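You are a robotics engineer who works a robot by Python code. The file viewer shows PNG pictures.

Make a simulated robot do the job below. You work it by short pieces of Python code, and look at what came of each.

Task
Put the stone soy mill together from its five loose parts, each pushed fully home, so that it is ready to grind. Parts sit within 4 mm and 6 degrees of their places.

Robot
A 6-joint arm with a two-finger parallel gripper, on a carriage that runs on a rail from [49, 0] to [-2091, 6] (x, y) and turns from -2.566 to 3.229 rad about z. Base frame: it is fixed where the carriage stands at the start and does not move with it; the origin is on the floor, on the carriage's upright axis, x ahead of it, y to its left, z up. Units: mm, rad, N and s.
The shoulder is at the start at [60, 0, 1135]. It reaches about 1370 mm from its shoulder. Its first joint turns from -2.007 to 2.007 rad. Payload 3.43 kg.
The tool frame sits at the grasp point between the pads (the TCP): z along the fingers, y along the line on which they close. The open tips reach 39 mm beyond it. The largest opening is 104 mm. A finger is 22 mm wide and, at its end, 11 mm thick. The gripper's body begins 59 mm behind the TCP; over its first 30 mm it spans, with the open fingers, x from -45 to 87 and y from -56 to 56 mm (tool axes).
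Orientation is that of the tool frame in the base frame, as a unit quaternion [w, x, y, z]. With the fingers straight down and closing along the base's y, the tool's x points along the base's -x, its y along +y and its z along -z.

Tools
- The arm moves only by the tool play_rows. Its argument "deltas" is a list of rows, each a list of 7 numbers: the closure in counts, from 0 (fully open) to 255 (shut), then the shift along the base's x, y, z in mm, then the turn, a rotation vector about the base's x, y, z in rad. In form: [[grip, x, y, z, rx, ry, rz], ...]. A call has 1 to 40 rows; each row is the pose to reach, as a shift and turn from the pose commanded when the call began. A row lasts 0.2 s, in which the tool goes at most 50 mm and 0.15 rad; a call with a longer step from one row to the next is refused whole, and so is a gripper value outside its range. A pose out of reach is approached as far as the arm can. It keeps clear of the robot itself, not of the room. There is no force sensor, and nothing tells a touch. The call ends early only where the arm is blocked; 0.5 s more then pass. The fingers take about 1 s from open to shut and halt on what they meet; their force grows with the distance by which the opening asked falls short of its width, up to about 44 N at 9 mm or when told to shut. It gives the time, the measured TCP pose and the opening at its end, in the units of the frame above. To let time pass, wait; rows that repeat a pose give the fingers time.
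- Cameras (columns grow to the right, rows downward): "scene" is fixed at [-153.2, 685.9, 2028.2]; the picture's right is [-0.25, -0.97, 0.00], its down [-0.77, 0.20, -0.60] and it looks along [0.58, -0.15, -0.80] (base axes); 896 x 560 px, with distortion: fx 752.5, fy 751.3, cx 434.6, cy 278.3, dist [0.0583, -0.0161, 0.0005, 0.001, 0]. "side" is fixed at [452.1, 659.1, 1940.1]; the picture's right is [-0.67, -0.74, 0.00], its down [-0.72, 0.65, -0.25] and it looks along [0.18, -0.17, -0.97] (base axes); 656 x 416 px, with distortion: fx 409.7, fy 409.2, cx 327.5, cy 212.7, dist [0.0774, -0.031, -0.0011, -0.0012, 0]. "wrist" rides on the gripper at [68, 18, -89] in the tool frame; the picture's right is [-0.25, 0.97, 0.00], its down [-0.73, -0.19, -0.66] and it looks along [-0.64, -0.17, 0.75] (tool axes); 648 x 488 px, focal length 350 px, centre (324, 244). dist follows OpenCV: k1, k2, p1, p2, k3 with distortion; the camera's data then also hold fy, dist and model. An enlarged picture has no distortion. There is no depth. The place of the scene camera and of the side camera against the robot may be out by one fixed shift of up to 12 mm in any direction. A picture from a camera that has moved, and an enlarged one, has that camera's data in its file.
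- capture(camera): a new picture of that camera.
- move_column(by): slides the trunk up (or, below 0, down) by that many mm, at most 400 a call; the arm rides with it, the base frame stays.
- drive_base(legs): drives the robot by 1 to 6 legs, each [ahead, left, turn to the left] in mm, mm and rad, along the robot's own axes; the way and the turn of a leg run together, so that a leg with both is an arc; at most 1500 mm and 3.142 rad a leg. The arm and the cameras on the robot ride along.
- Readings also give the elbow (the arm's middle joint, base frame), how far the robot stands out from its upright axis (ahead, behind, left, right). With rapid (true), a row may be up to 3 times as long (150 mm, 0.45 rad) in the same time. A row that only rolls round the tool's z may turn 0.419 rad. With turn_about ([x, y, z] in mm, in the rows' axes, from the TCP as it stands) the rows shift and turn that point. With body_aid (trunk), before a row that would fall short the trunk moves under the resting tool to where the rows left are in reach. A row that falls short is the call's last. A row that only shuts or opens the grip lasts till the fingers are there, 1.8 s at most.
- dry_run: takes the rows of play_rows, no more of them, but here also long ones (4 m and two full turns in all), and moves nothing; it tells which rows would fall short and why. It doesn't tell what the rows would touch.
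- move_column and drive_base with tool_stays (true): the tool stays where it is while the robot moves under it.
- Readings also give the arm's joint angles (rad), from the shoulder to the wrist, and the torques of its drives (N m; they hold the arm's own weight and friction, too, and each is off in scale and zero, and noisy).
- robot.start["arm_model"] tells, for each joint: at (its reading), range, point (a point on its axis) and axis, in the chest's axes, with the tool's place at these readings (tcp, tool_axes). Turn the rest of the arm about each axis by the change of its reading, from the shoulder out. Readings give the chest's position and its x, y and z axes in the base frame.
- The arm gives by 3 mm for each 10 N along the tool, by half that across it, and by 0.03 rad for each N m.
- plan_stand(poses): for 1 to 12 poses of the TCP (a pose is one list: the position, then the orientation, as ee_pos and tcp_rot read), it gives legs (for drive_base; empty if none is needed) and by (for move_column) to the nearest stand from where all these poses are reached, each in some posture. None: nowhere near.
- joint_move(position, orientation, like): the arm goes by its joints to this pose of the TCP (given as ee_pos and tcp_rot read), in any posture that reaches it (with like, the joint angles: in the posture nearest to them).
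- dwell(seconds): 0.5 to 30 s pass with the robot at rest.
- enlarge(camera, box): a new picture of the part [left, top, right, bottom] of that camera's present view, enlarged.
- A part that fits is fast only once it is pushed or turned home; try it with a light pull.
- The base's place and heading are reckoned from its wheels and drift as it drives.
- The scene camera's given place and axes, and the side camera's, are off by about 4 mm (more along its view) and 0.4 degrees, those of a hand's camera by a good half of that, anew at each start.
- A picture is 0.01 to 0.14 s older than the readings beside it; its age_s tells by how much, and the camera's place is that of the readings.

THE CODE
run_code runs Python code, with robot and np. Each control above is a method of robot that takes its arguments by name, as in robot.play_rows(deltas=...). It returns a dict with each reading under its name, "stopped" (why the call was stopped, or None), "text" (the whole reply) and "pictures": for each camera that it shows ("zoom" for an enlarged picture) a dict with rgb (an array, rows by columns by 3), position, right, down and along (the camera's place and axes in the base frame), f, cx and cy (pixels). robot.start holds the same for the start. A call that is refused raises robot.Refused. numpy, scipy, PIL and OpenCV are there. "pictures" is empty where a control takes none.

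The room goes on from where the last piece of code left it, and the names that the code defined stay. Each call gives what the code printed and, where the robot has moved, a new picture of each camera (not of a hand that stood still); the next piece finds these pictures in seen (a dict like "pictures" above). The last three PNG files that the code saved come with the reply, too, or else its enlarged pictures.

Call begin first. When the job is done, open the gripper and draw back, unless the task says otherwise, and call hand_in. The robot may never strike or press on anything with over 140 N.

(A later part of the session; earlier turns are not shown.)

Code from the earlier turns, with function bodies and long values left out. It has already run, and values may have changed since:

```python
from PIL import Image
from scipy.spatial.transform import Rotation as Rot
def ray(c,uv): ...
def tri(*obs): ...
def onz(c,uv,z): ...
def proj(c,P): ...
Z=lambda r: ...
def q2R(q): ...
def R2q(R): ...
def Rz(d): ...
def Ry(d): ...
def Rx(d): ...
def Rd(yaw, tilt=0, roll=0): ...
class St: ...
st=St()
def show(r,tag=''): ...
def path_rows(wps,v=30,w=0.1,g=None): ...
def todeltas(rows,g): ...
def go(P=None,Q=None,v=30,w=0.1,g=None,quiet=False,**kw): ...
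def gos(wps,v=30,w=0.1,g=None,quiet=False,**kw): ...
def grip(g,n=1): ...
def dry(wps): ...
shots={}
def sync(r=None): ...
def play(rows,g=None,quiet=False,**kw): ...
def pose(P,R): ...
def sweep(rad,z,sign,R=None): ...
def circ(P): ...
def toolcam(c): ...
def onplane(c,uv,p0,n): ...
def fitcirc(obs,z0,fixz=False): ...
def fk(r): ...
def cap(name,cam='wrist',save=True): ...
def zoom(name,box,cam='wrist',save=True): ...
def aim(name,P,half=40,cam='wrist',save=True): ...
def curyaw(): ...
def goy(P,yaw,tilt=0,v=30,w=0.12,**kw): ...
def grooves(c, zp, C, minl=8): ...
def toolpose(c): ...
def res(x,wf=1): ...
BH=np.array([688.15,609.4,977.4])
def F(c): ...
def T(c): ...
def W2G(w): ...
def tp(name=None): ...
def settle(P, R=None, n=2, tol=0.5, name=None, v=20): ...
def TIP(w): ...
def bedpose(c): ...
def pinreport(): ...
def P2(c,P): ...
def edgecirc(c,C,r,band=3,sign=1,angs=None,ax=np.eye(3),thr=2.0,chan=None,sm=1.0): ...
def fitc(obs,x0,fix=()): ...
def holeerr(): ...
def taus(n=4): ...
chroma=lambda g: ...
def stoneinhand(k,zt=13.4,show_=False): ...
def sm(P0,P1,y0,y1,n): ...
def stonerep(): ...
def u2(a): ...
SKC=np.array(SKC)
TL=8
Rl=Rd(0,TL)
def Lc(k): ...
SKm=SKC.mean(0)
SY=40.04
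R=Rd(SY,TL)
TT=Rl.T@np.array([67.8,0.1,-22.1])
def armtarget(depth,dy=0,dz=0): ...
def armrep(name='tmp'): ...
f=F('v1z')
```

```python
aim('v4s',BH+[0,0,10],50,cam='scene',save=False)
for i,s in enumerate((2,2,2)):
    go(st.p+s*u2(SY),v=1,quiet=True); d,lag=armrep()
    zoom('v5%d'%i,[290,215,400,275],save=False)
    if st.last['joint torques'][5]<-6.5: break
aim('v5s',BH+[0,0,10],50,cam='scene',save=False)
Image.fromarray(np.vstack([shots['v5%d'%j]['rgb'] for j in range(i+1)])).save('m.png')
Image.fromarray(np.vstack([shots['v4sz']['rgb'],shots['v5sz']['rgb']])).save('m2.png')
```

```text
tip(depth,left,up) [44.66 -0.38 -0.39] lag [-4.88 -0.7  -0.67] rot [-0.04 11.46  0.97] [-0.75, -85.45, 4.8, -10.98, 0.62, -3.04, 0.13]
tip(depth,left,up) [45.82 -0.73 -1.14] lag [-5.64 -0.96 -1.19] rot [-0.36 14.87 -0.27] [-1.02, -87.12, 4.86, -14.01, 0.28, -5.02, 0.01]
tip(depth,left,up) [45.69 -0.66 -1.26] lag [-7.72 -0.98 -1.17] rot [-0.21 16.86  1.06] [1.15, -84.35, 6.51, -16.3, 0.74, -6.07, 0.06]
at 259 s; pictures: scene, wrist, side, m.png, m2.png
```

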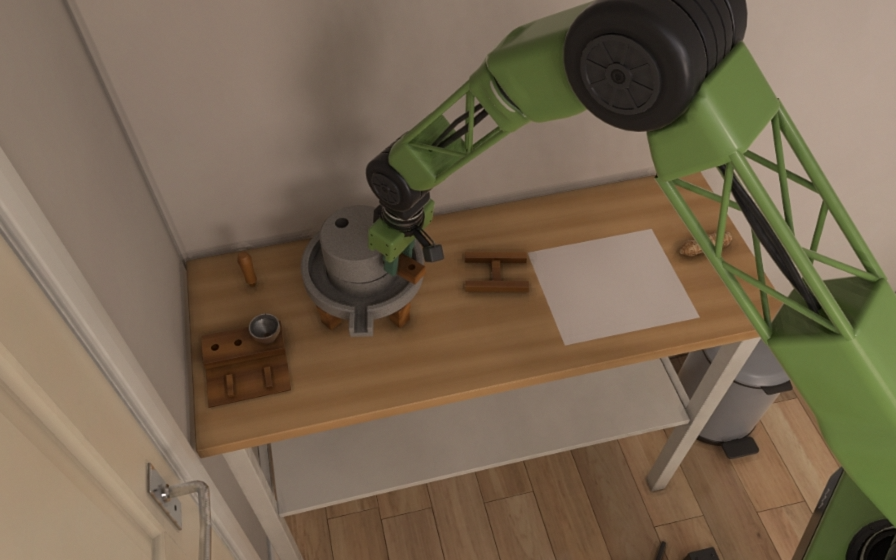

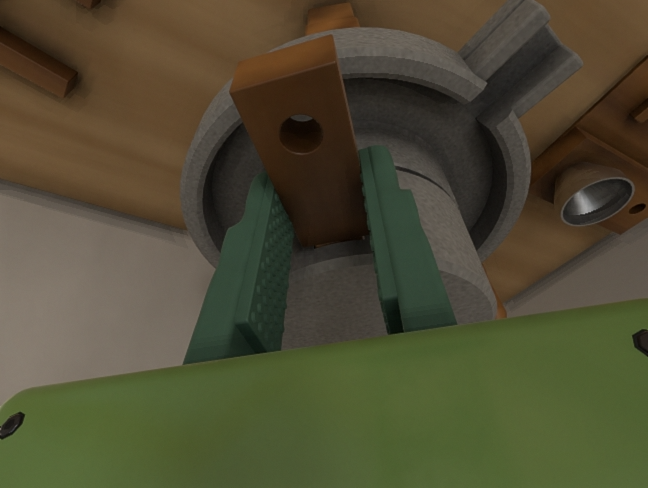

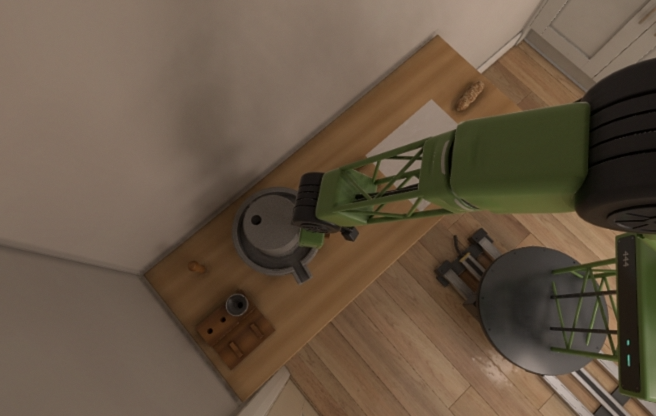

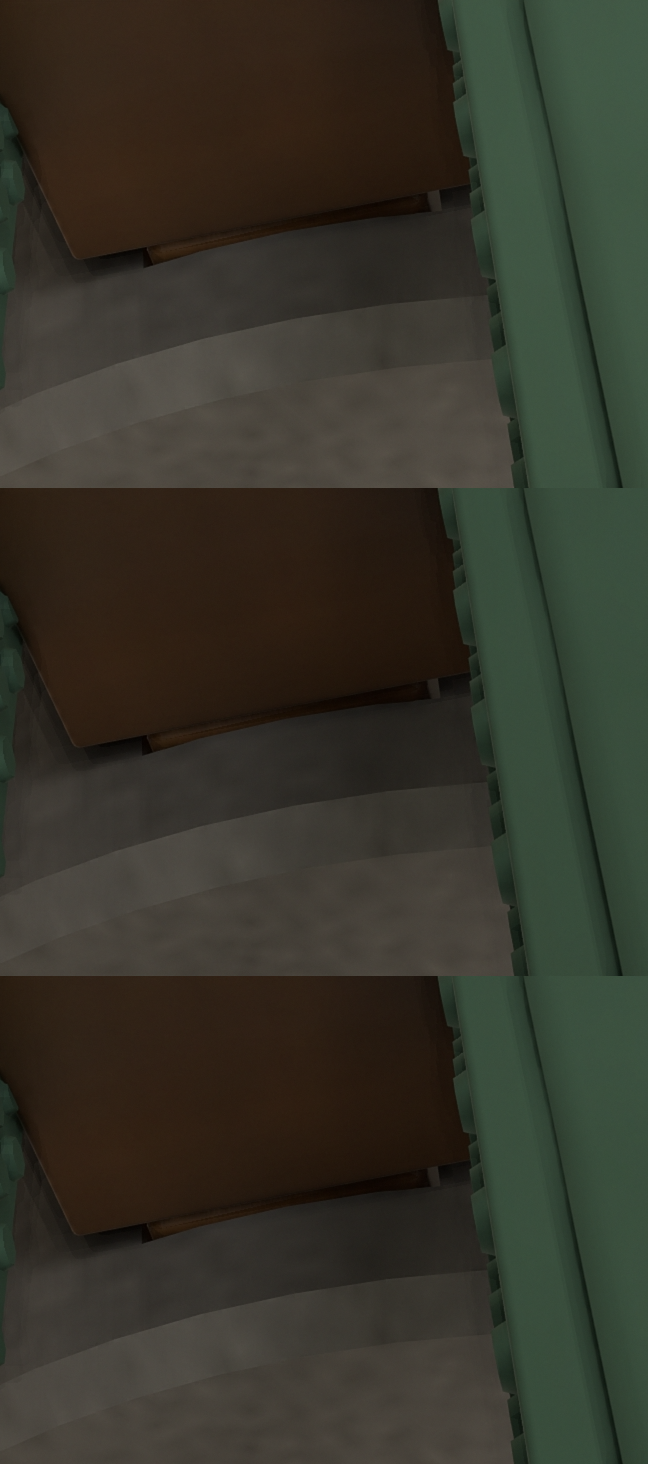

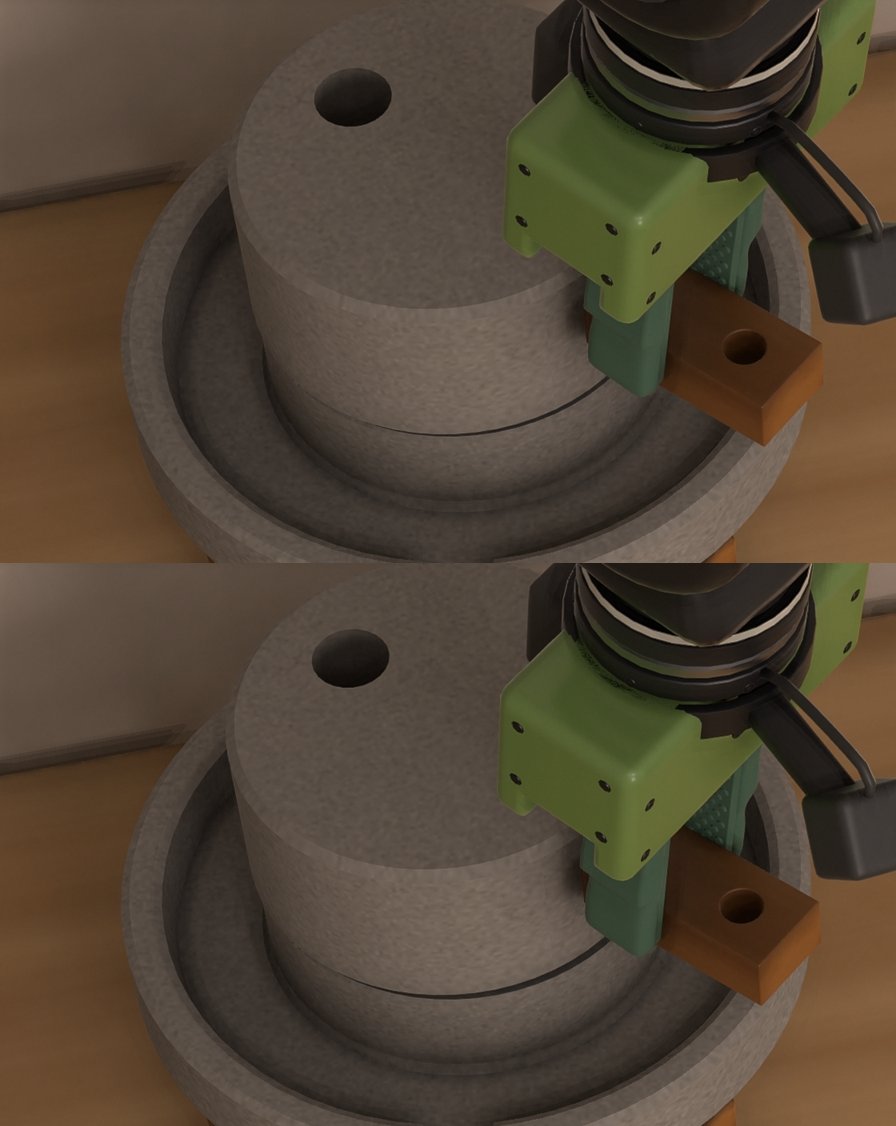

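```python
go(st.p-7*u2(SY),v=1.5,quiet=True); d,lag=armrep(); zoom('v60',[290,215,400,275],save=False)
go(st.p-2*u2(SY),v=1,quiet=True); d,lag=armrep(); zoom('v61',[290,215,400,275],save=False)
go(st.p-1.5*u2(SY),v=1,quiet=True); d,lag=armrep(); zoom('v62',[290,215,400,275],save=False)
Image.fromarray(np.vstack([shots['v6%d'%j]['rgb'] for j in range(3)])).save('m.png')
aim('v6s',BH+[0,0,10],50,cam='scene')
```

```text
tip(depth,left,up) [45.53  0.01 -1.5 ] lag [-1.12 -0.29 -2.1 ] rot [0.99 6.8  0.39] [-1.01, -81.58, 6.15, -8.23, 0.39, -0.62, -0.06]
tip(depth,left,up) [44.56  0.06 -0.16] lag [-0.15 -0.3  -0.95] rot [0.03 3.95 1.56] [2.38, -82.28, 4.27, -4.87, 0.92, -0.46, 0.03]
tip(depth,left,up) [42.84  0.28 -1.02] lag [-0.38 -0.02 -1.82] rot [-0.65  3.65  0.86] [1.43, -80.27, 4.99, -5.27, 0.36, -0.34, -0.11]
at 261 s; pictures: scene, wrist, side, m.png, v6sz.png
```

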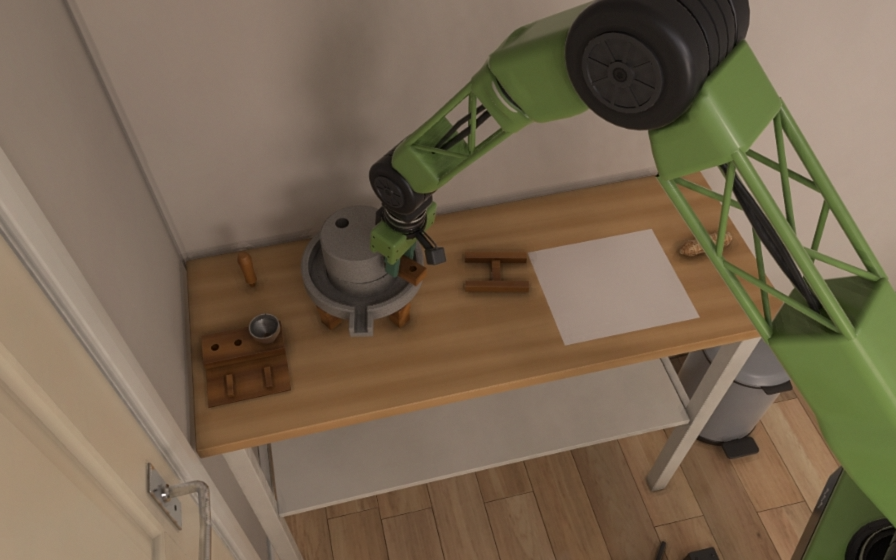

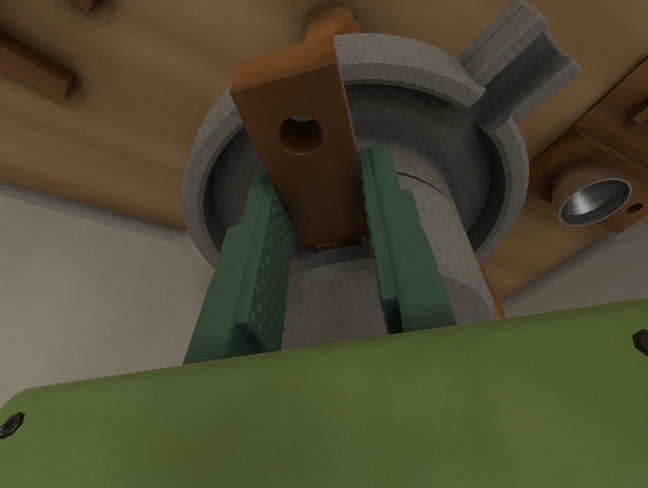

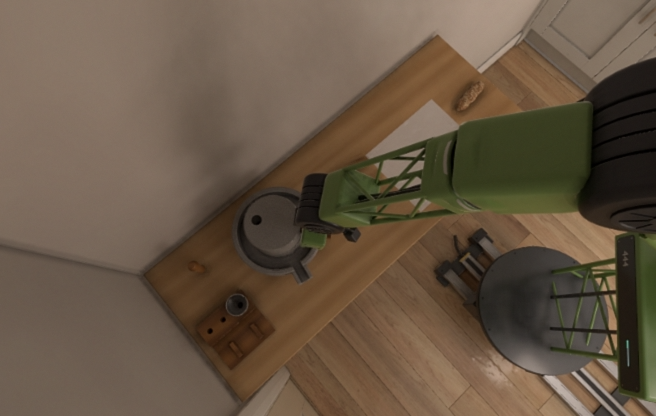

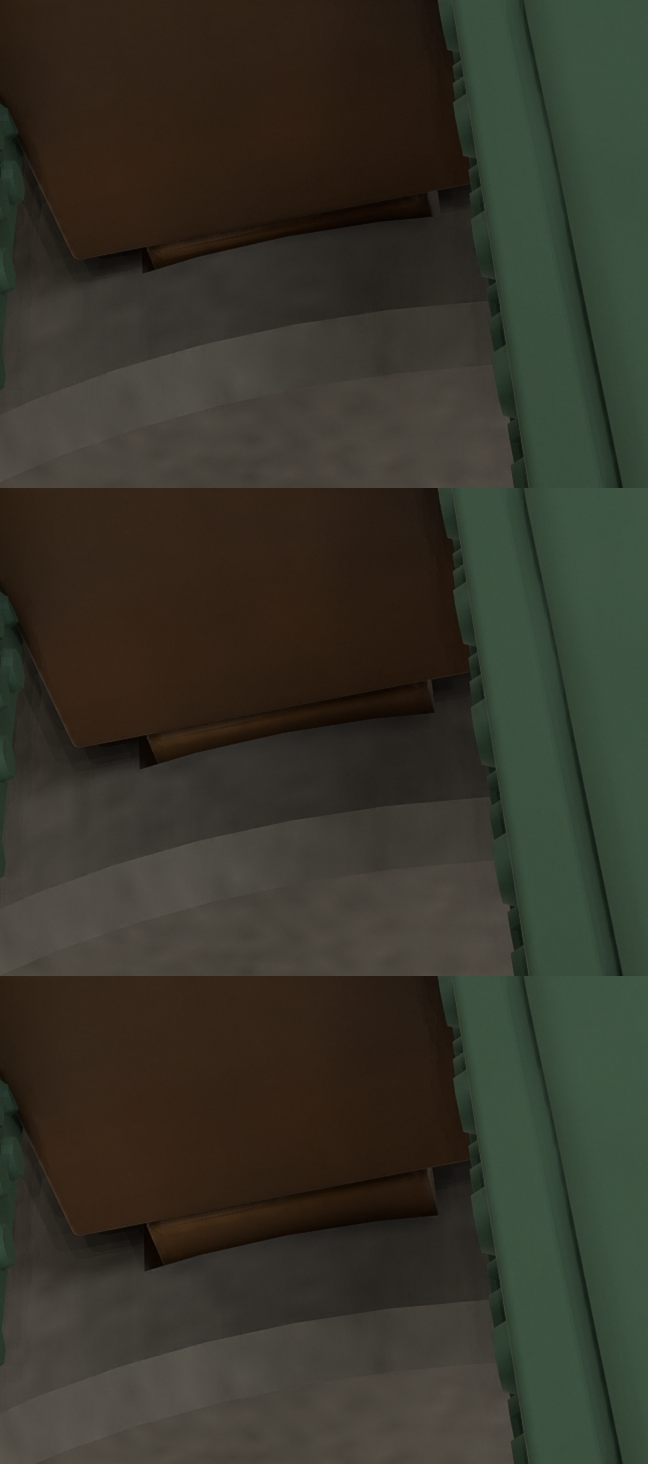

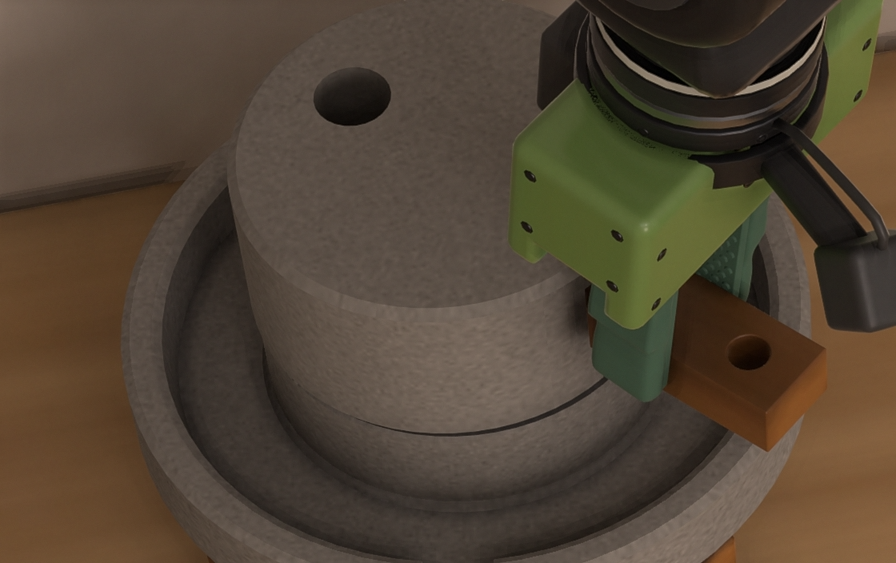

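```python
go(st.p+3*u2(SY)+[0,0,0.3],v=1,quiet=True); d,lag=armrep()
go(st.p+2*u2(SY),v=1,quiet=True); d,lag=armrep(); zoom('v70',[290,215,400,275],save=False)
go(st.p-1.2*u2(SY),v=1,quiet=True); d,lag=armrep()
grip(W2G(42),2); zoom('v71',[290,215,400,275],save=False)
go(st.p+[0,0,45],v=8); grip(W2G(90))
Image.fromarray(np.vstack([shots['v7%d'%j]['rgb'] for j in range(2)])).save('m.png')
goy(SKm-10*u2(SY)+[0,0,75]+25*u2(130),130)
aim('v8',SKm+[0,0,10],60)
```

```text
tip(depth,left,up) [45.19 -0.92 -0.25] lag [-0.97 -1.34 -1.18] rot [0.7  6.27 2.19] [3.16, -84.17, 5.25, -6.17, 0.64, -0.9, 0.08]
tip(depth,left,up) [45.4  -0.96 -0.32] lag [-2.73 -1.25 -1.17] rot [-0.48  7.47  0.67] [0.47, -88.97, 5.45, -7.6, 0.24, -2.26, 0.04]
tip(depth,left,up) [45.28 -0.88 -0.49] lag [-1.61 -1.2  -1.22] rot [-0.23  9.23  1.  ] [3.19, -85.97, 7.67, -8.06, 0.44, -2.06, 0.25]
 t 264.5 pos [622.9, 555.3, 1038.9] err [-0.02  0.53 -2.11] rot err(mrad) [3.55 2.4  1.41] w 42.1 stopped None
   q [0.023, 0.757, 0.0, 1.778, 0.023, 0.468, -0.056] tau [2.3, -82.18, 6.58, -5.62, 0.36, -0.44, -0.1]
 t 266.2 pos [623.5, 553.3, 1084.6] err [ 0.58 -1.47 -1.41] rot err(mrad) [3.55 2.4  1.41] w 42.1 stopped None
   q [0.023, 0.71, 0.0, 1.759, 0.021, 0.534, -0.054] tau [1.8, -79.51, 6.12, -7.62, 0.51, -0.65, -0.02]
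 t 266.9 pos [623.4, 553.3, 1084.7] err [ 0.48 -1.47 -1.31] rot err(mrad) [3.55 2.4  1.41] w 90.1 stopped None
   q [0.023, 0.71, 0.0, 1.759, 0.021, 0.534, -0.054] tau [2.28, -79.32, 5.79, -4.64, 0.62, -0.52, 0.01]
 t 270.1 pos [614.1, 579.6, 1090.3] err [-1.04 -1.08 -2.26] rot err(mrad) [ 3.63 -1.69  0.86] w 90.1 stopped None
   q [-0.01, 0.742, 0.0, 1.656, 0.002, 0.742, -1.578] tau [2.08, -83.25, 5.09, -8.06, 0.42, -0.19, 0.29]
at 270 s; pictures: scene, wrist, side, m.png, v8z.png
```

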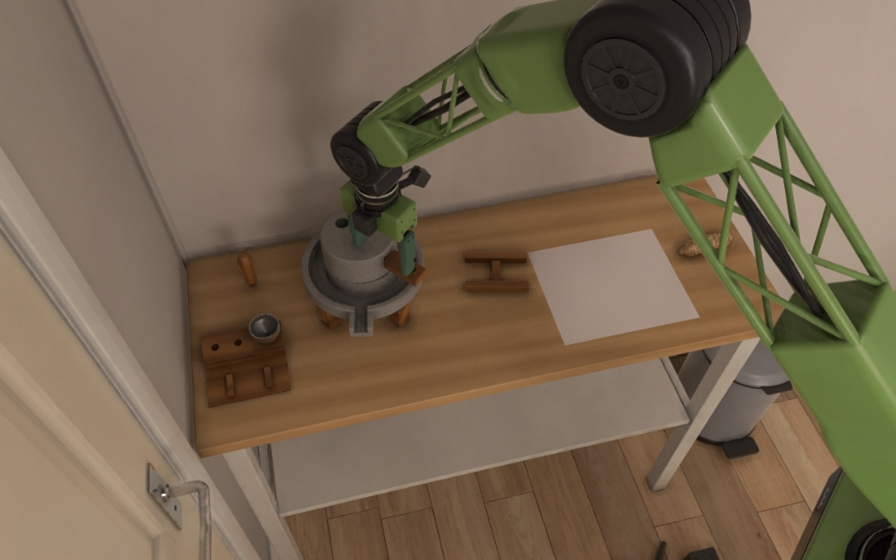

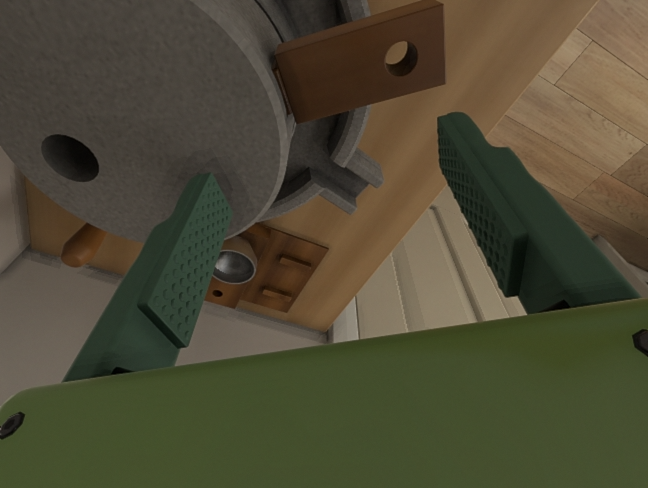

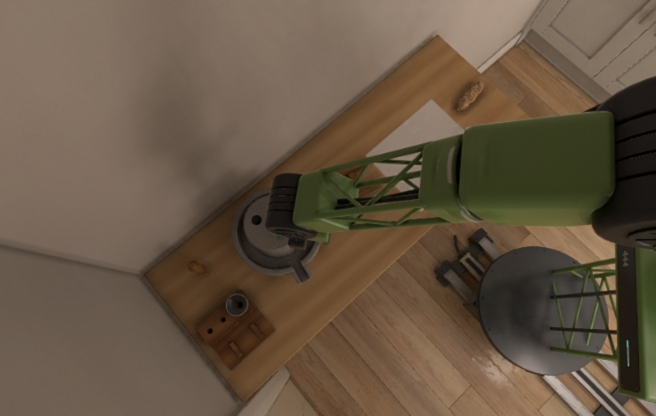

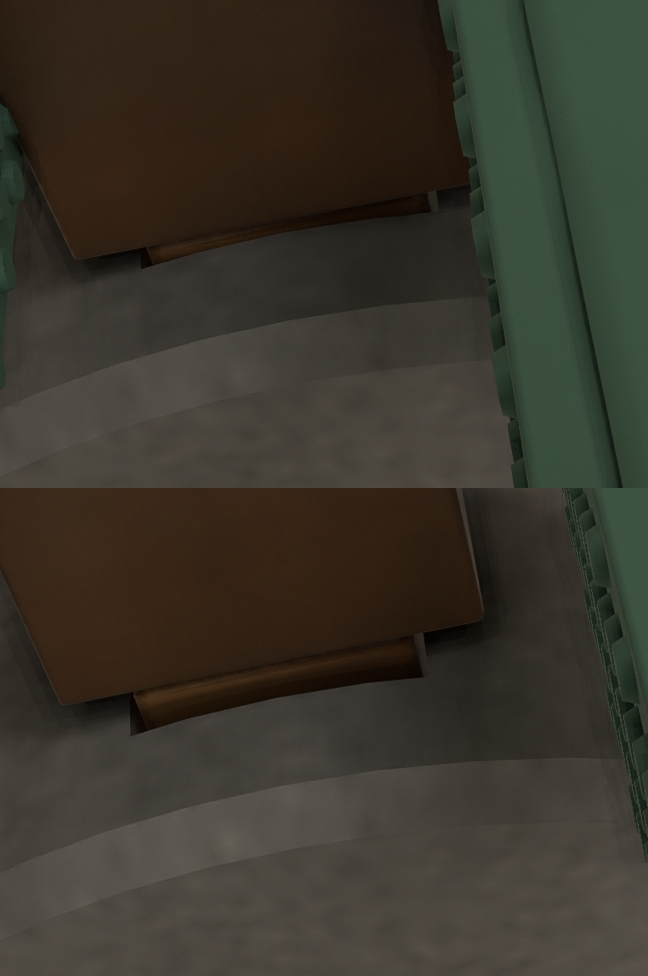

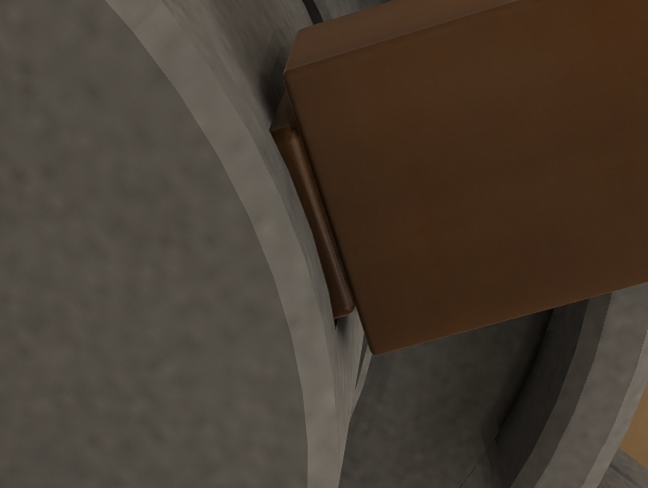

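```python
f=F('v8z')
for u,z in(((285,72),1026.8),((372,354),1026.8),((270,130),1027.9),((337,330),1027.9)): print(Rz(-SY)@(onz(f,u,z)-BH))
AH=BH-116*u2(SY)+[0,0,49.5]
goy(AH+[0,0,75]-10*u2(130),130); aim('x1',AH,41,save=False)
goy(AH+[0,0,65],40); aim('x2',AH,41,save=False)
FH2=BH+35.5*u2(40)+[0,0,60.3]
goy(FH2+[0,0,65],40); aim('x3',FH2,41,save=False)
goy(FH2+[0,0,65],-50); aim('x4',FH2,41,save=False)
ob=[(F(k),edgecirc(F(k),AH,6.6,3.5,1,thr=1)) for k in('x1z','x2z')]
print(fitc(ob,[*AH[:2],6.6,AH[2]]),[fitc([o],[*AH[:2],6.6,AH[2]],fix=(3,)) for o in ob])
ob=[(F(k),edgecirc(F(k),FH2,11.8,3.5,1)) for k in('x3z','x4z')]
print(fitc(ob,[*FH2[:2],11.8,FH2[2]]),[fitc([o],[*FH2[:2],11.8,FH2[2]],fix=(3,)) for o in ob])
Image.fromarray(np.hstack([shots[k]['rgb'] for k in('x1z','x2z')])).save('m.png')
FU=np.array([621,799,916.])
go([640,760,1105]); go([621,800,1000]); aim('fu2',FU,70)
goy([615,799,1000],40); aim('fu3',FU,70)
```

```text
[-65.24 -15.37  49.4 ]
[-64.92  13.63  49.4 ]
[-62.22 -11.05  50.5 ]
[-62.25   9.72  50.5 ]
 t 271.0 pos [605.5, 526.6, 1101.1] err [-0.27 -0.51 -0.8 ] rot err(mrad) [ 3.63 -1.69 -0.95] w 90.1 stopped None
   q [0.035, 0.688, 0.0, 1.756, 0.003, 0.696, -1.621] tau [3.54, -80.28, 5.35, -7.3, 0.26, -0.18, 0.05]
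 t 274.1 pos [597.9, 534.4, 1090.2] err [-1.44 -0.37 -1.7 ] rot err(mrad) [3.76 1.37 6.07] w 90.1 stopped None
   q [0.021, 0.7, 0.0, 1.759, 0.005, 0.682, -0.044] tau [2.53, -77.85, 6.62, -4.7, 0.39, -0.4, -0.08]
 t 275.7 pos [715.8, 631.8, 1101.5] err [ 0.46 -0.42 -1.2 ] rot err(mrad) [0.51 4.44 8.64] w 90.1 stopped None
   q [0.016, 0.867, 0.0, 1.323, 0.005, 0.955, -0.038] tau [0.64, -96.07, 5.7, -4.98, 0.43, -0.15, -0.2]
 t 278.8 pos [715.3, 631.4, 1100.9] err [-0.04 -0.82 -1.8 ] rot err(mrad) [ 3.62 -1.69  1.71] w 90.1 stopped None
   q [0.016, 0.866, 0.0, 1.328, 0.002, 0.946, 1.539] tau [1.63, -91.21, 5.64, -7.47, 0.51, -0.45, 0.06]
(array([ 599.97,  535.56,    6.57, 1023.93]), np.float64(0.2634812339665906), 120) [(array([ 600.66,  534.67,    6.42, 1026.9 ]), np.float64(0.11143570950187565), 60), (array([ 598.74,  534.61,    6.37, 1026.9 ]), np.float64(0.10682833495047106), 60)]
(array([ 716.45,  632.98,   11.66, 1039.36]), np.float64(0.0518104561236985), 116) [(array([ 717.23,  633.32,   11.85, 1037.7 ]), np.float64(0.027464509277399074), 56), (array([ 716.73,  632.34,   11.74, 1037.7 ]), np.float64(0.028116056775220777), 60)]
 t 280.3 pos [639.6, 761.2, 1104.4] err [-0.4  1.2 -0.6] rot err(mrad) [-0.85 -1.81  3.52] w 90.1 stopped None
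   q [-0.134, 0.909, 0.0, 1.216, 0.0, 1.014, 1.688] tau [1.17, -95.1, 7.23, -7.43, 0.49, -0.4, -0.02]
 t 281.6 pos [620.6, 800.4, 997.2] err [-0.4  0.4 -2.8] rot err(mrad) [ 1.81 -0.85  3.52] w 90.1 stopped None
   q [-0.175, 1.021, 0.0, 1.206, 0.002, 0.911, 1.726] tau [2.9, -102.15, 5.3, -6.81, 0.58, -0.4, -0.18]
 t 284.9 pos [615.3, 798.6, 999.2] err [ 0.3 -0.4 -0.8] rot err(mrad) [ 3.07  3.25 -0.25] w 90.1 stopped None
   q [-0.178, 1.014, 0.0, 1.222, 0.007, 0.906, 0.161] tau [0.64, -99.85, 5.94, -7.4, 0.47, -0.28, 0.21]
at 285 s; pictures: scene, wrist, side, m.png, fu2z.png, fu3z.png
```

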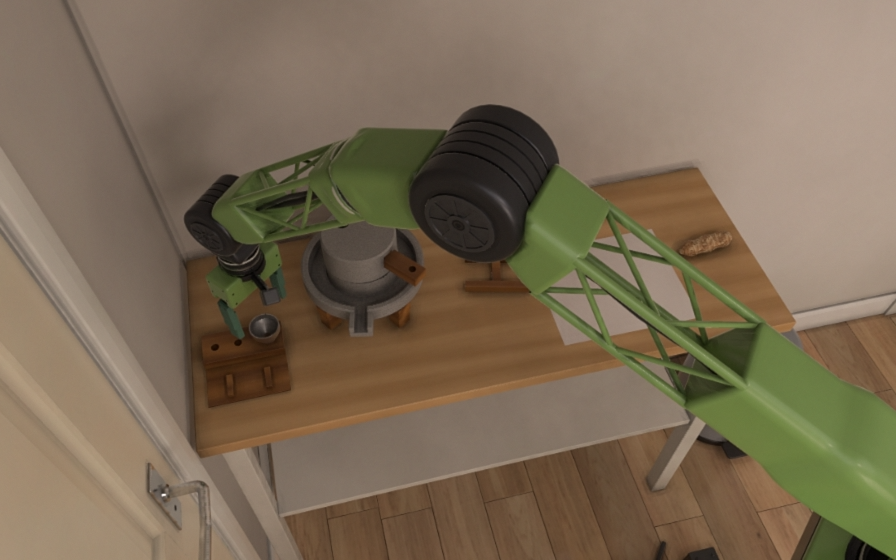

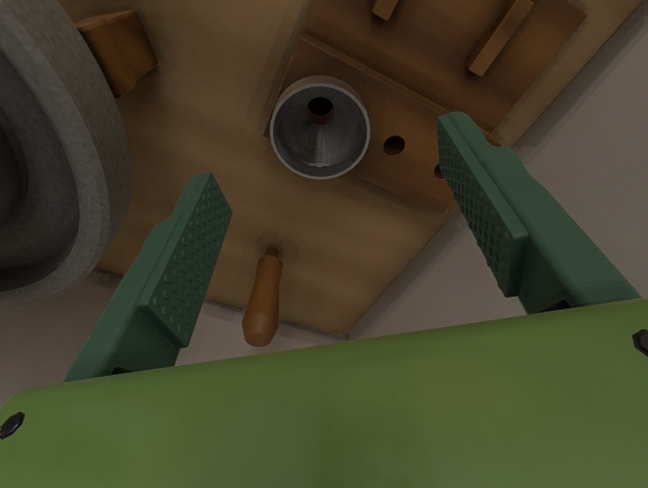

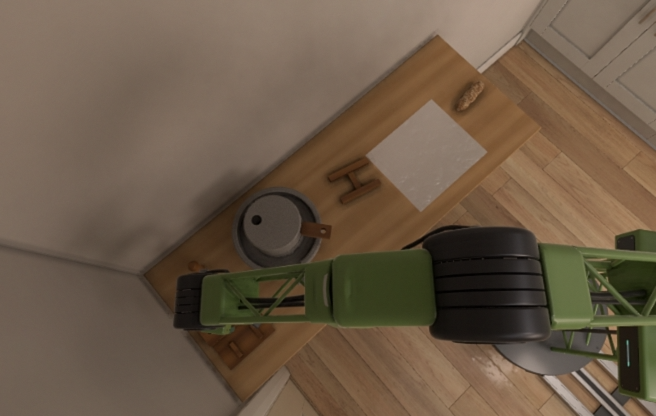

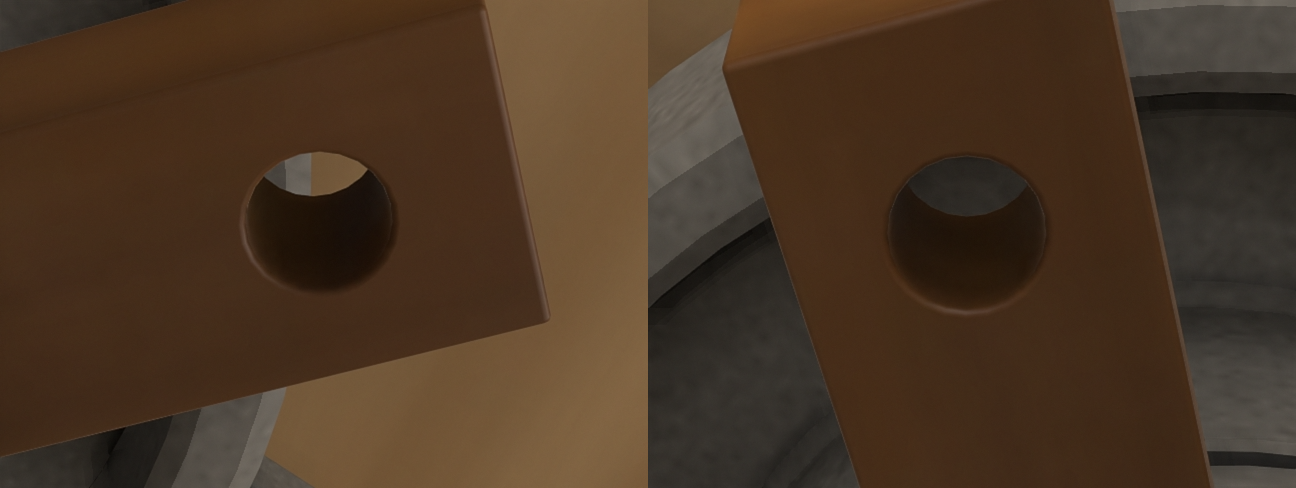

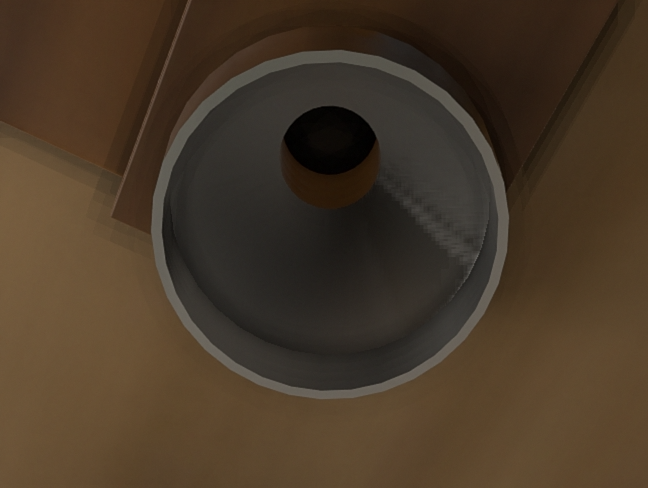

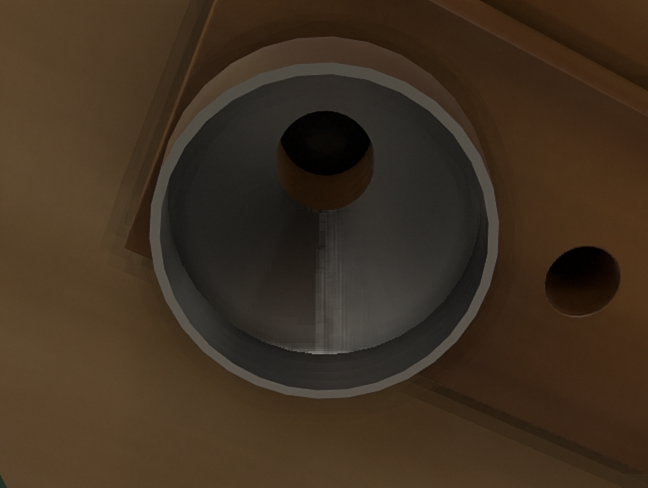

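```python
A,B=F('fu2z'),F('fu3z')
def ell(l,r,t,b): return [(l,(t+b)/2),(r,(t+b)/2),((l+r)/2,t),((l+r)/2,b)]
x0=fitcirc([(A,ell(151,510,50,399)),(B,ell(150,499,62,399)),(F('fu1z'),ell(209,453,157,352))],916)[0];print(x0)
ob=[(c,edgecirc(c,[x0[0],x0[1],x0[3]],x0[2]-1.8,1.2,1,thr=2)) for c in(A,B,F('fu1z'))]
xi=fitc(ob,[x0[0],x0[1],x0[2]-1.8,x0[3]]);print('inner rim',xi)
print('throat',fitcirc([(A,[(280,160),(381,160),(330,106),(330,209)]),(B,[(277,160),(374,160),(325,111),(325,210)])],890))
FC=xi[0][[0,1,3]]
for c,u in((A,(330,353)),(B,(323,354)),(F('fu1z'),(332,314))):
    o,d=ray(c,u); hd=d[:2]/np.linalg.norm(d[:2]); print('band bottom',onplane(c,u,FC+np.r_[hd*xi[0][2],0],np.r_[hd,0]))
for c,u in((A,(330,174)),(B,(325,175))):
    o,d=ray(c,u); hd=d[:2]/np.linalg.norm(d[:2]); print('spout end',onplane(c,u,FC+np.r_[hd*8.5,0],np.r_[hd,0]))
print('rack top',tri((A,(112,217)),(B,(125,248)),(F('fu1z'),(192,245))))
```

```text
[621.16 799.02  25.94 914.87]
inner rim (array([621.08, 799.03,  24.3 , 915.7 ]), np.float64(0.1521852273152291), 180)
throat (array([621.06, 799.13,   8.34, 882.29]), np.float64(0.09773044885172555))
band bottom [631.52 777.09 903.4 ]
band bottom [643.21 809.07 904.1 ]
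band bottom [644.14 806.7  902.67]
spout end [624.75 791.36 865.47]
spout end [628.79 802.62 865.6 ]
rack top (array([607.59, 777.78, 934.62]), array([23.95, 16.92, 10.22]))
at 285 s; pictures: none, as the robot has not moved
```

```python
FC=np.array([621.1,799.05,915.3]);R=Rd(40)
def funnelfit(name='tmp'):
    c=cap(name,save=False);f=F(c);e=edgecirc(f,FC,24.3,1.3,1,thr=2);return fitc([(f,e)],[*FC[:2],24.3,FC[2]],fix=(2,3))
go([621.1,799.05,962],R,v=10,g=W2G(68)); settle([621.1,799.05,955],R,n=1)
ff=funnelfit();print(ff)
assert np.linalg.norm(ff[0][:2]-FC[:2])<1.5 and ff[2]>25
settle([621.1,799.05,933],R,v=6,n=1)
ff=funnelfit();print(ff)
assert np.linalg.norm(ff[0][:2]-FC[:2])<1.5 and ff[2]>20
grip(W2G(56));grip(W2G(47),2)
pg,Rg=tp('fu4');print(pg)
go(st.p+[0,0,12],v=3);go(st.p+[0,0,35],v=8)
cap('fu5');aim('fu5s',FC+[0,0,25],46,cam='scene')
```

```text
t 286.1 pos [620.0, 799.6, 961.1] err [-1.1   0.55 -0.9 ] rot err(mrad) [ 3.07  3.25 -0.25] w 68.1 stopped None
   q [-0.175, 1.054, 0.0, 1.216, 0.007, 0.871, 0.157] tau [1.76, -99.63, 4.86, -7.56, 0.48, -0.3, -0.13]
settled [620.68 798.82 954.18] err [-0.42 -0.23 -0.82] rot [4.22 2.86 0.15] cmd-P [0.65 1.03 0.51] w 68.1 tau [1.11, -100.27, 4.85, -5.79, 0.64, -0.16, -0.14]
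(array([621.33, 799.42,  24.3 , 915.3 ]), np.float64(0.055005573806086616), 60)
settled [621.07 798.67 934.27] err [-0.03 -0.38  1.27] rot [ 4.57  2.7  -0.14] cmd-P [0.3  0.89 1.7 ] w 68.1 tau [1.77, -99.99, 6.86, -6.67, 0.58, -0.21, 0.16]
(array([621.79, 799.19,  24.3 , 915.3 ]), np.float64(0.0905155397006503), 60)
 t 289.7 pos [621.3, 798.7, 934.4] err [-0.1  -1.24 -0.3 ] rot err(mrad) [ 3.07  3.25 -0.25] w 56.0 stopped None
   q [-0.173, 1.08, 0.0, 1.216, 0.007, 0.843, 0.155] tau [2.44, -100.41, 6.78, -7.84, 0.44, -0.17, 0.14]
 t 290.5 pos [621.3, 798.7, 934.3] err [-0.1  -1.24 -0.4 ] rot err(mrad) [ 3.07  3.25 -0.25] w 52.1 stopped None
   q [-0.173, 1.08, 0.0, 1.216, 0.007, 0.843, 0.155] tau [3.76, -102.1, 5.97, -6.57, 0.46, -0.46, -0.09]
[621.07 798.7  934.04]
 t 291.9 pos [622.2, 799.0, 946.4] err [ 0.8  -0.94 -0.3 ] rot err(mrad) [ 3.07  3.25 -0.25] w 52.1 stopped None
   q [-0.173, 1.07, 0.0, 1.215, 0.007, 0.857, 0.155] tau [2.35, -101.19, 5.83, -7.16, 0.25, -0.28, -0.07]
 t 293.5 pos [622.0, 799.0, 981.6] err [ 0.6  -0.94 -0.1 ] rot err(mrad) [ 3.07  3.25 -0.25] w 52.1 stopped None
   q [-0.173, 1.035, 0.0, 1.211, 0.007, 0.894, 0.155] tau [2.46, -99.96, 4.67, -7.55, 0.48, -0.06, 0.09]
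at 294 s; pictures: scene, wrist, side, fu5.png, fu5sz.png
```

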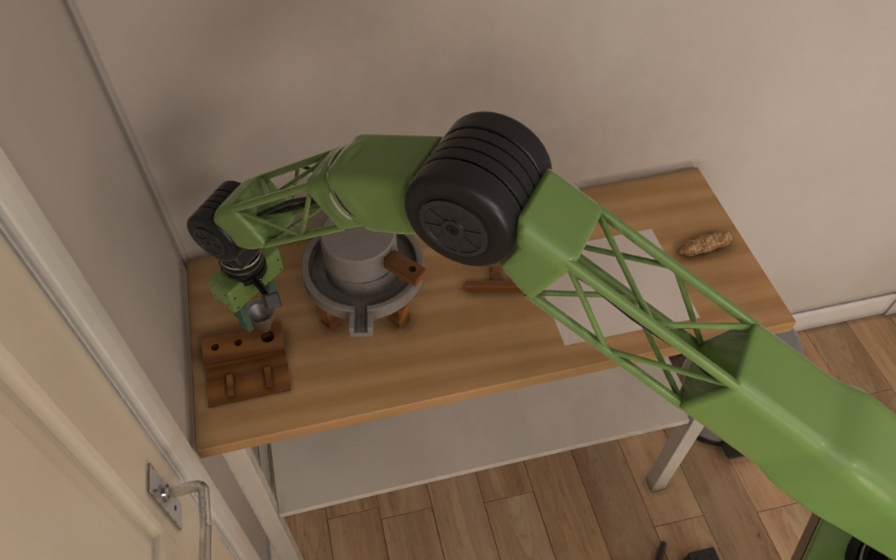

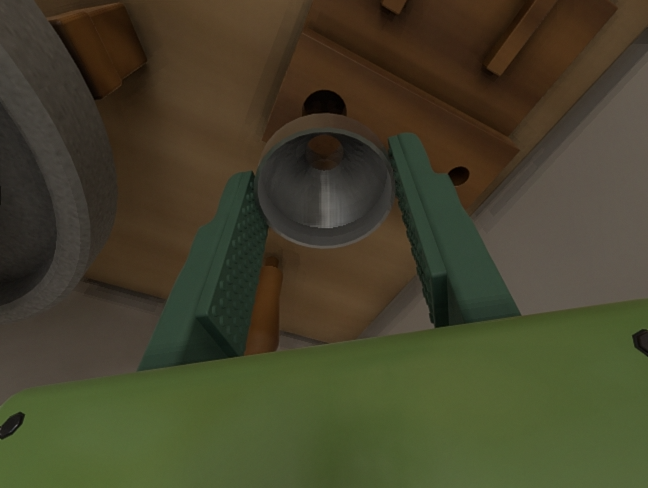

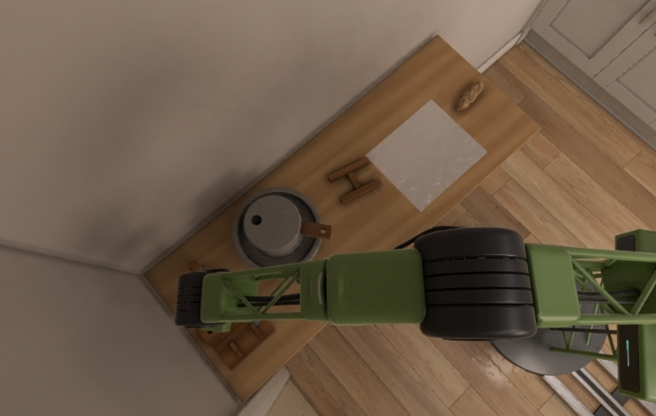

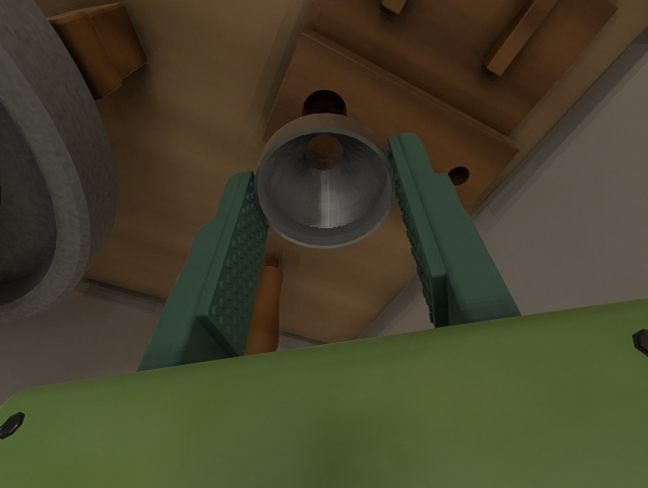

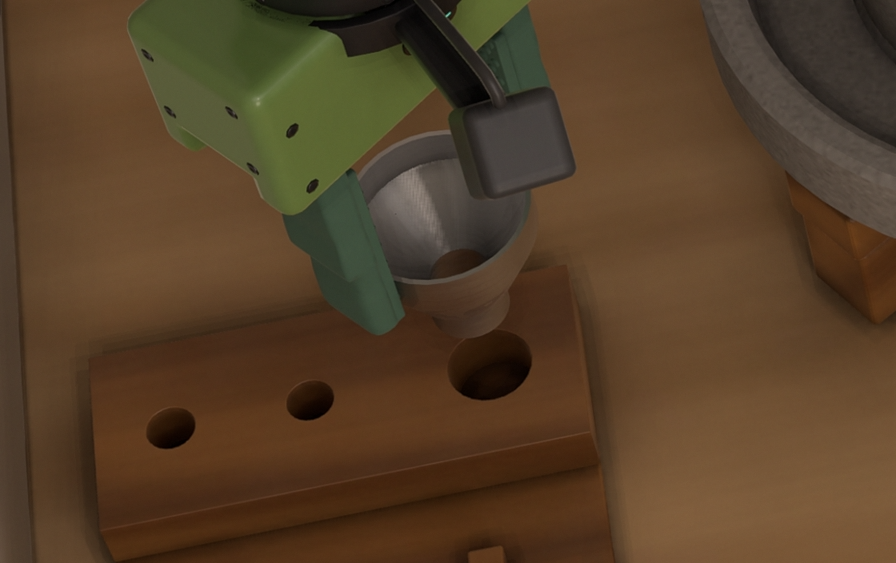

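```python
def funinhand(k):
    c=T(k);zr=pg[2]-915.3
    return fitc([(c,edgecirc(c,[0,0,zr],24.3,1.6,1,thr=2))],[0,0,24.3,zr],fix=(2,3))
print(funinhand('fu4'),funinhand('fu5'))
c=zoom('fu5z',[270,110,380,200]); c=T('fu5z')
print(fitc([(c,edgecirc(c,[0,0,51.7],8.3,2.5,0,thr=.5,chan=chroma))],[0,0,8.3,51.7],fix=(3,)))
FH2=np.array([716.8,632.9,1038.0]);FT=np.array([-0.6,0,68.7])
go([621,799,1140],v=25); go([700,640,1140],v=25)
go(FH2-40*u2(40)*0+[0,0,32]-R@FT,v=10)
cap('fu6')
```

```text
(array([-0.9 , -0.08, 24.3 , 18.74]), np.float64(0.08173850224020285), 52) (array([-0.9 , -0.16, 24.3 , 18.74]), np.float64(0.11055955725243649), 43)
(array([-0.33, -0.15,  8.42, 51.7 ]), np.float64(0.020463814126649993), 60)
 t 295.4 pos [622.7, 797.9, 1139.4] err [ 1.7 -1.1 -0.6] rot err(mrad) [ 3.07  3.25 -0.25] w 52.1 stopped None
   q [-0.171, 0.911, 0.0, 1.133, 0.005, 1.096, 0.157] tau [3.21, -97.49, 5.03, -9.6, 0.39, -0.31, -0.25]
 t 297.5 pos [699.6, 638.2, 1140.3] err [-0.4 -1.8  0.3] rot err(mrad) [-2.05  5.64 -0.25] w 52.1 stopped None
   q [0.002, 0.831, 0.0, 1.319, 0.002, 0.997, -0.016] tau [2.24, -91.07, 5.07, -7.14, 0.62, -0.3, -0.23]
 t 298.3 pos [715.8, 631.1, 1137.5] err [-0.54 -1.41 -1.2 ] rot err(mrad) [-2.05  5.64 -0.25] w 52.1 stopped None
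   q [0.017, 0.843, 0.0, 1.295, 0.002, 1.009, -0.031] tau [0.07, -92.3, 7.24, -8.95, 0.09, -0.26, 0.21]
at 298 s; pictures: scene, wrist, side, fu5z.png, fu6.png
```

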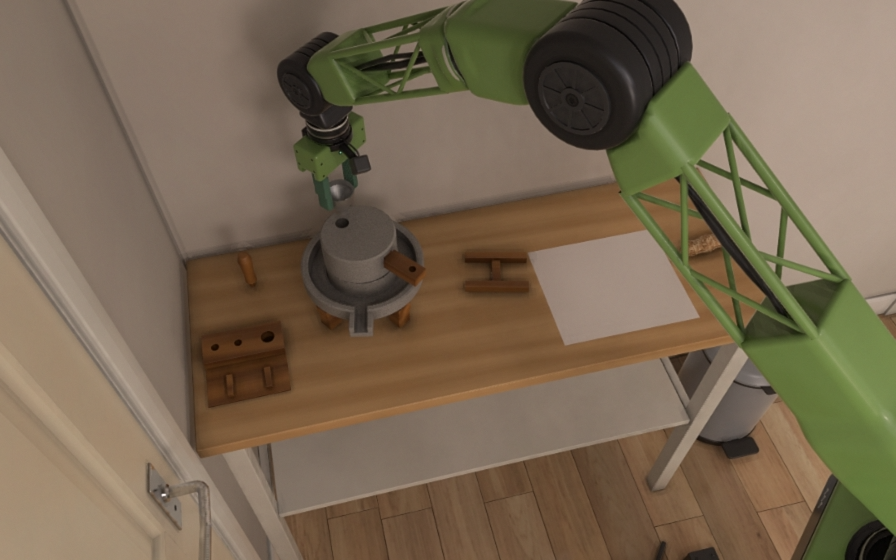

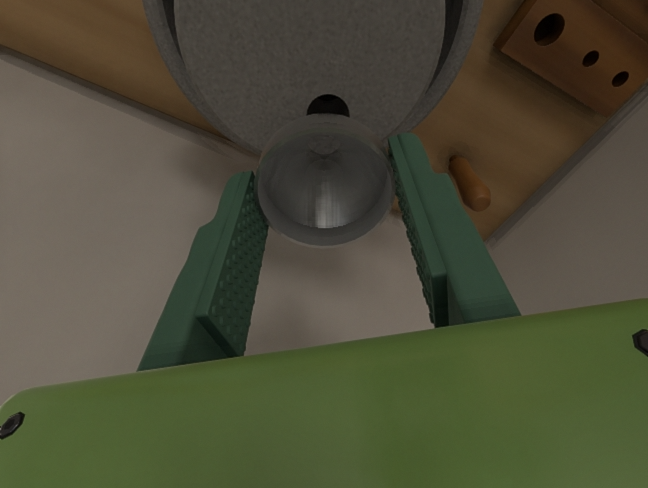

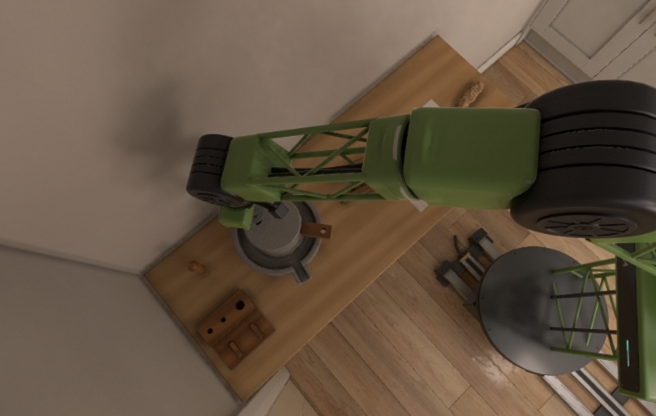

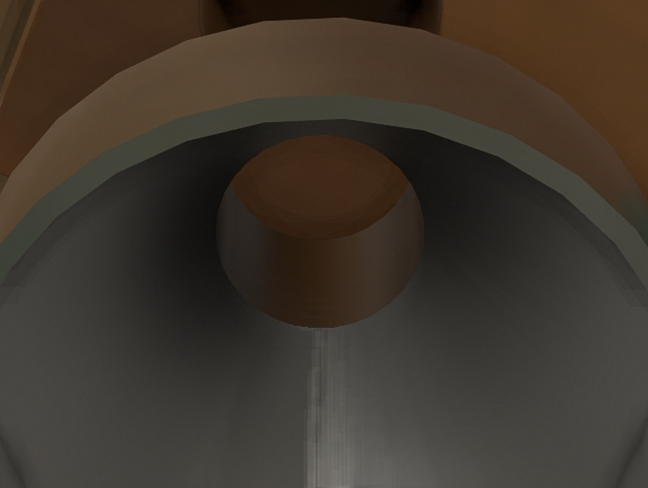

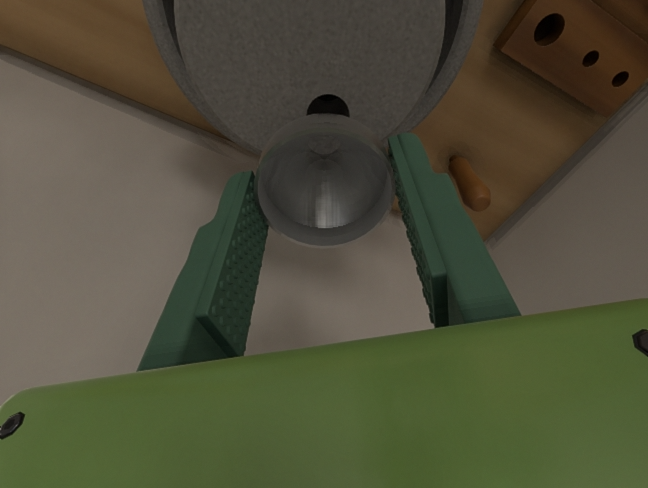

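```python
f=F('fu6');print(fitc([(f,edgecirc(f,FH2,11.8,3,1,angs=np.arange(140,301,4)))],[*FH2[:2],11.8,FH2[2]],fix=(2,3)))
FT=np.array([-0.3,-0.1,68.7])
def funrep():
    p,Rm=tp('tmp');d=p+Rm@FT-FH2;lag=p-st.p
    print('spout-hole',d,'lag',lag,funinhand('tmp')[0][:2],st.last['joint torques']);return d,lag
settle(FH2+[0,0,4]-R@FT,R,v=6)
for dz in (4,3,4,4,3,2,2,2,2,2):
    go(st.p-[0,0,dz],v=2,quiet=True); d,lag=funrep()
    if lag[2]>3: break
aim('fu7s',FH2+[0,0,10],40,cam='scene')
```

```text
(array([ 716.74,  633.07,   11.8 , 1038.  ]), np.float64(0.032154429161606046), 39)
settled [ 716.27  631.87 1110.6 ] err [-0.23 -0.91 -0.1 ] rot [-2.93  5.32  0.11] cmd-P [0.32 1.13 0.41] w 52.1 tau [2.47, -93.66, 4.53, -8.01, 0.35, -0.41, -0.04]
spout-hole [-0.02  0.41 -1.06] lag [-0.07 -0.63 -1.48] [-0.97 -0.18] [2.05, -92.44, 4.22, -5.53, 0.43, -0.24, -0.16]
spout-hole [-0.6   0.18 -4.37] lag [-0.59 -0.8  -1.78] [-1.   -0.16] [1.78, -93.8, 6.1, -8.06, 0.33, -0.19, 0.04]
spout-hole [-0.25  0.52 -7.5 ] lag [-0.25 -0.51 -0.91] [-0.99 -0.15] [1.83, -93.8, 3.48, -8.38, 0.39, -0.14, -0.09]
spout-hole [ -0.67  -0.28 -10.74] lag [-0.65 -1.26 -0.15] [-0.98 -0.17] [0.75, -91.48, 5.95, -5.72, 0.61, -0.45, 0.33]
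spout-hole [ -0.72  -0.65 -13.53] lag [-0.74 -1.68  0.05] [-0.98 -0.19] [-0.7, -92.74, 5.6, -7.13, 0.53, -0.57, -0.17]
spout-hole [ -0.8   -0.02 -16.65] lag [-0.8  -1.06 -1.06] [-0.99 -0.16] [1.12, -93.6, 4.74, -7.83, 0.02, -0.3, 0.22]
spout-hole [ -0.14  -0.46 -17.27] lag [-0.32 -1.62  0.32] [-0.98 -0.18] [1.4, -89.05, 3.82, -6.71, 0.82, -0.35, -0.23]
spout-hole [ -0.26  -0.39 -17.24] lag [-0.4  -1.64  2.34] [-0.99 -0.17] [-0.42, -82.29, 2.77, -5.03, 0.8, -0.65, -0.16]
spout-hole [ -0.16  -0.04 -17.22] lag [-0.38 -1.31  4.37] [-0.98 -0.2 ] [1.11, -79.22, 5.53, -4.67, 0.38, -0.17, 0.03]
at 306 s; pictures: scene, wrist, side, fu7sz.png
```

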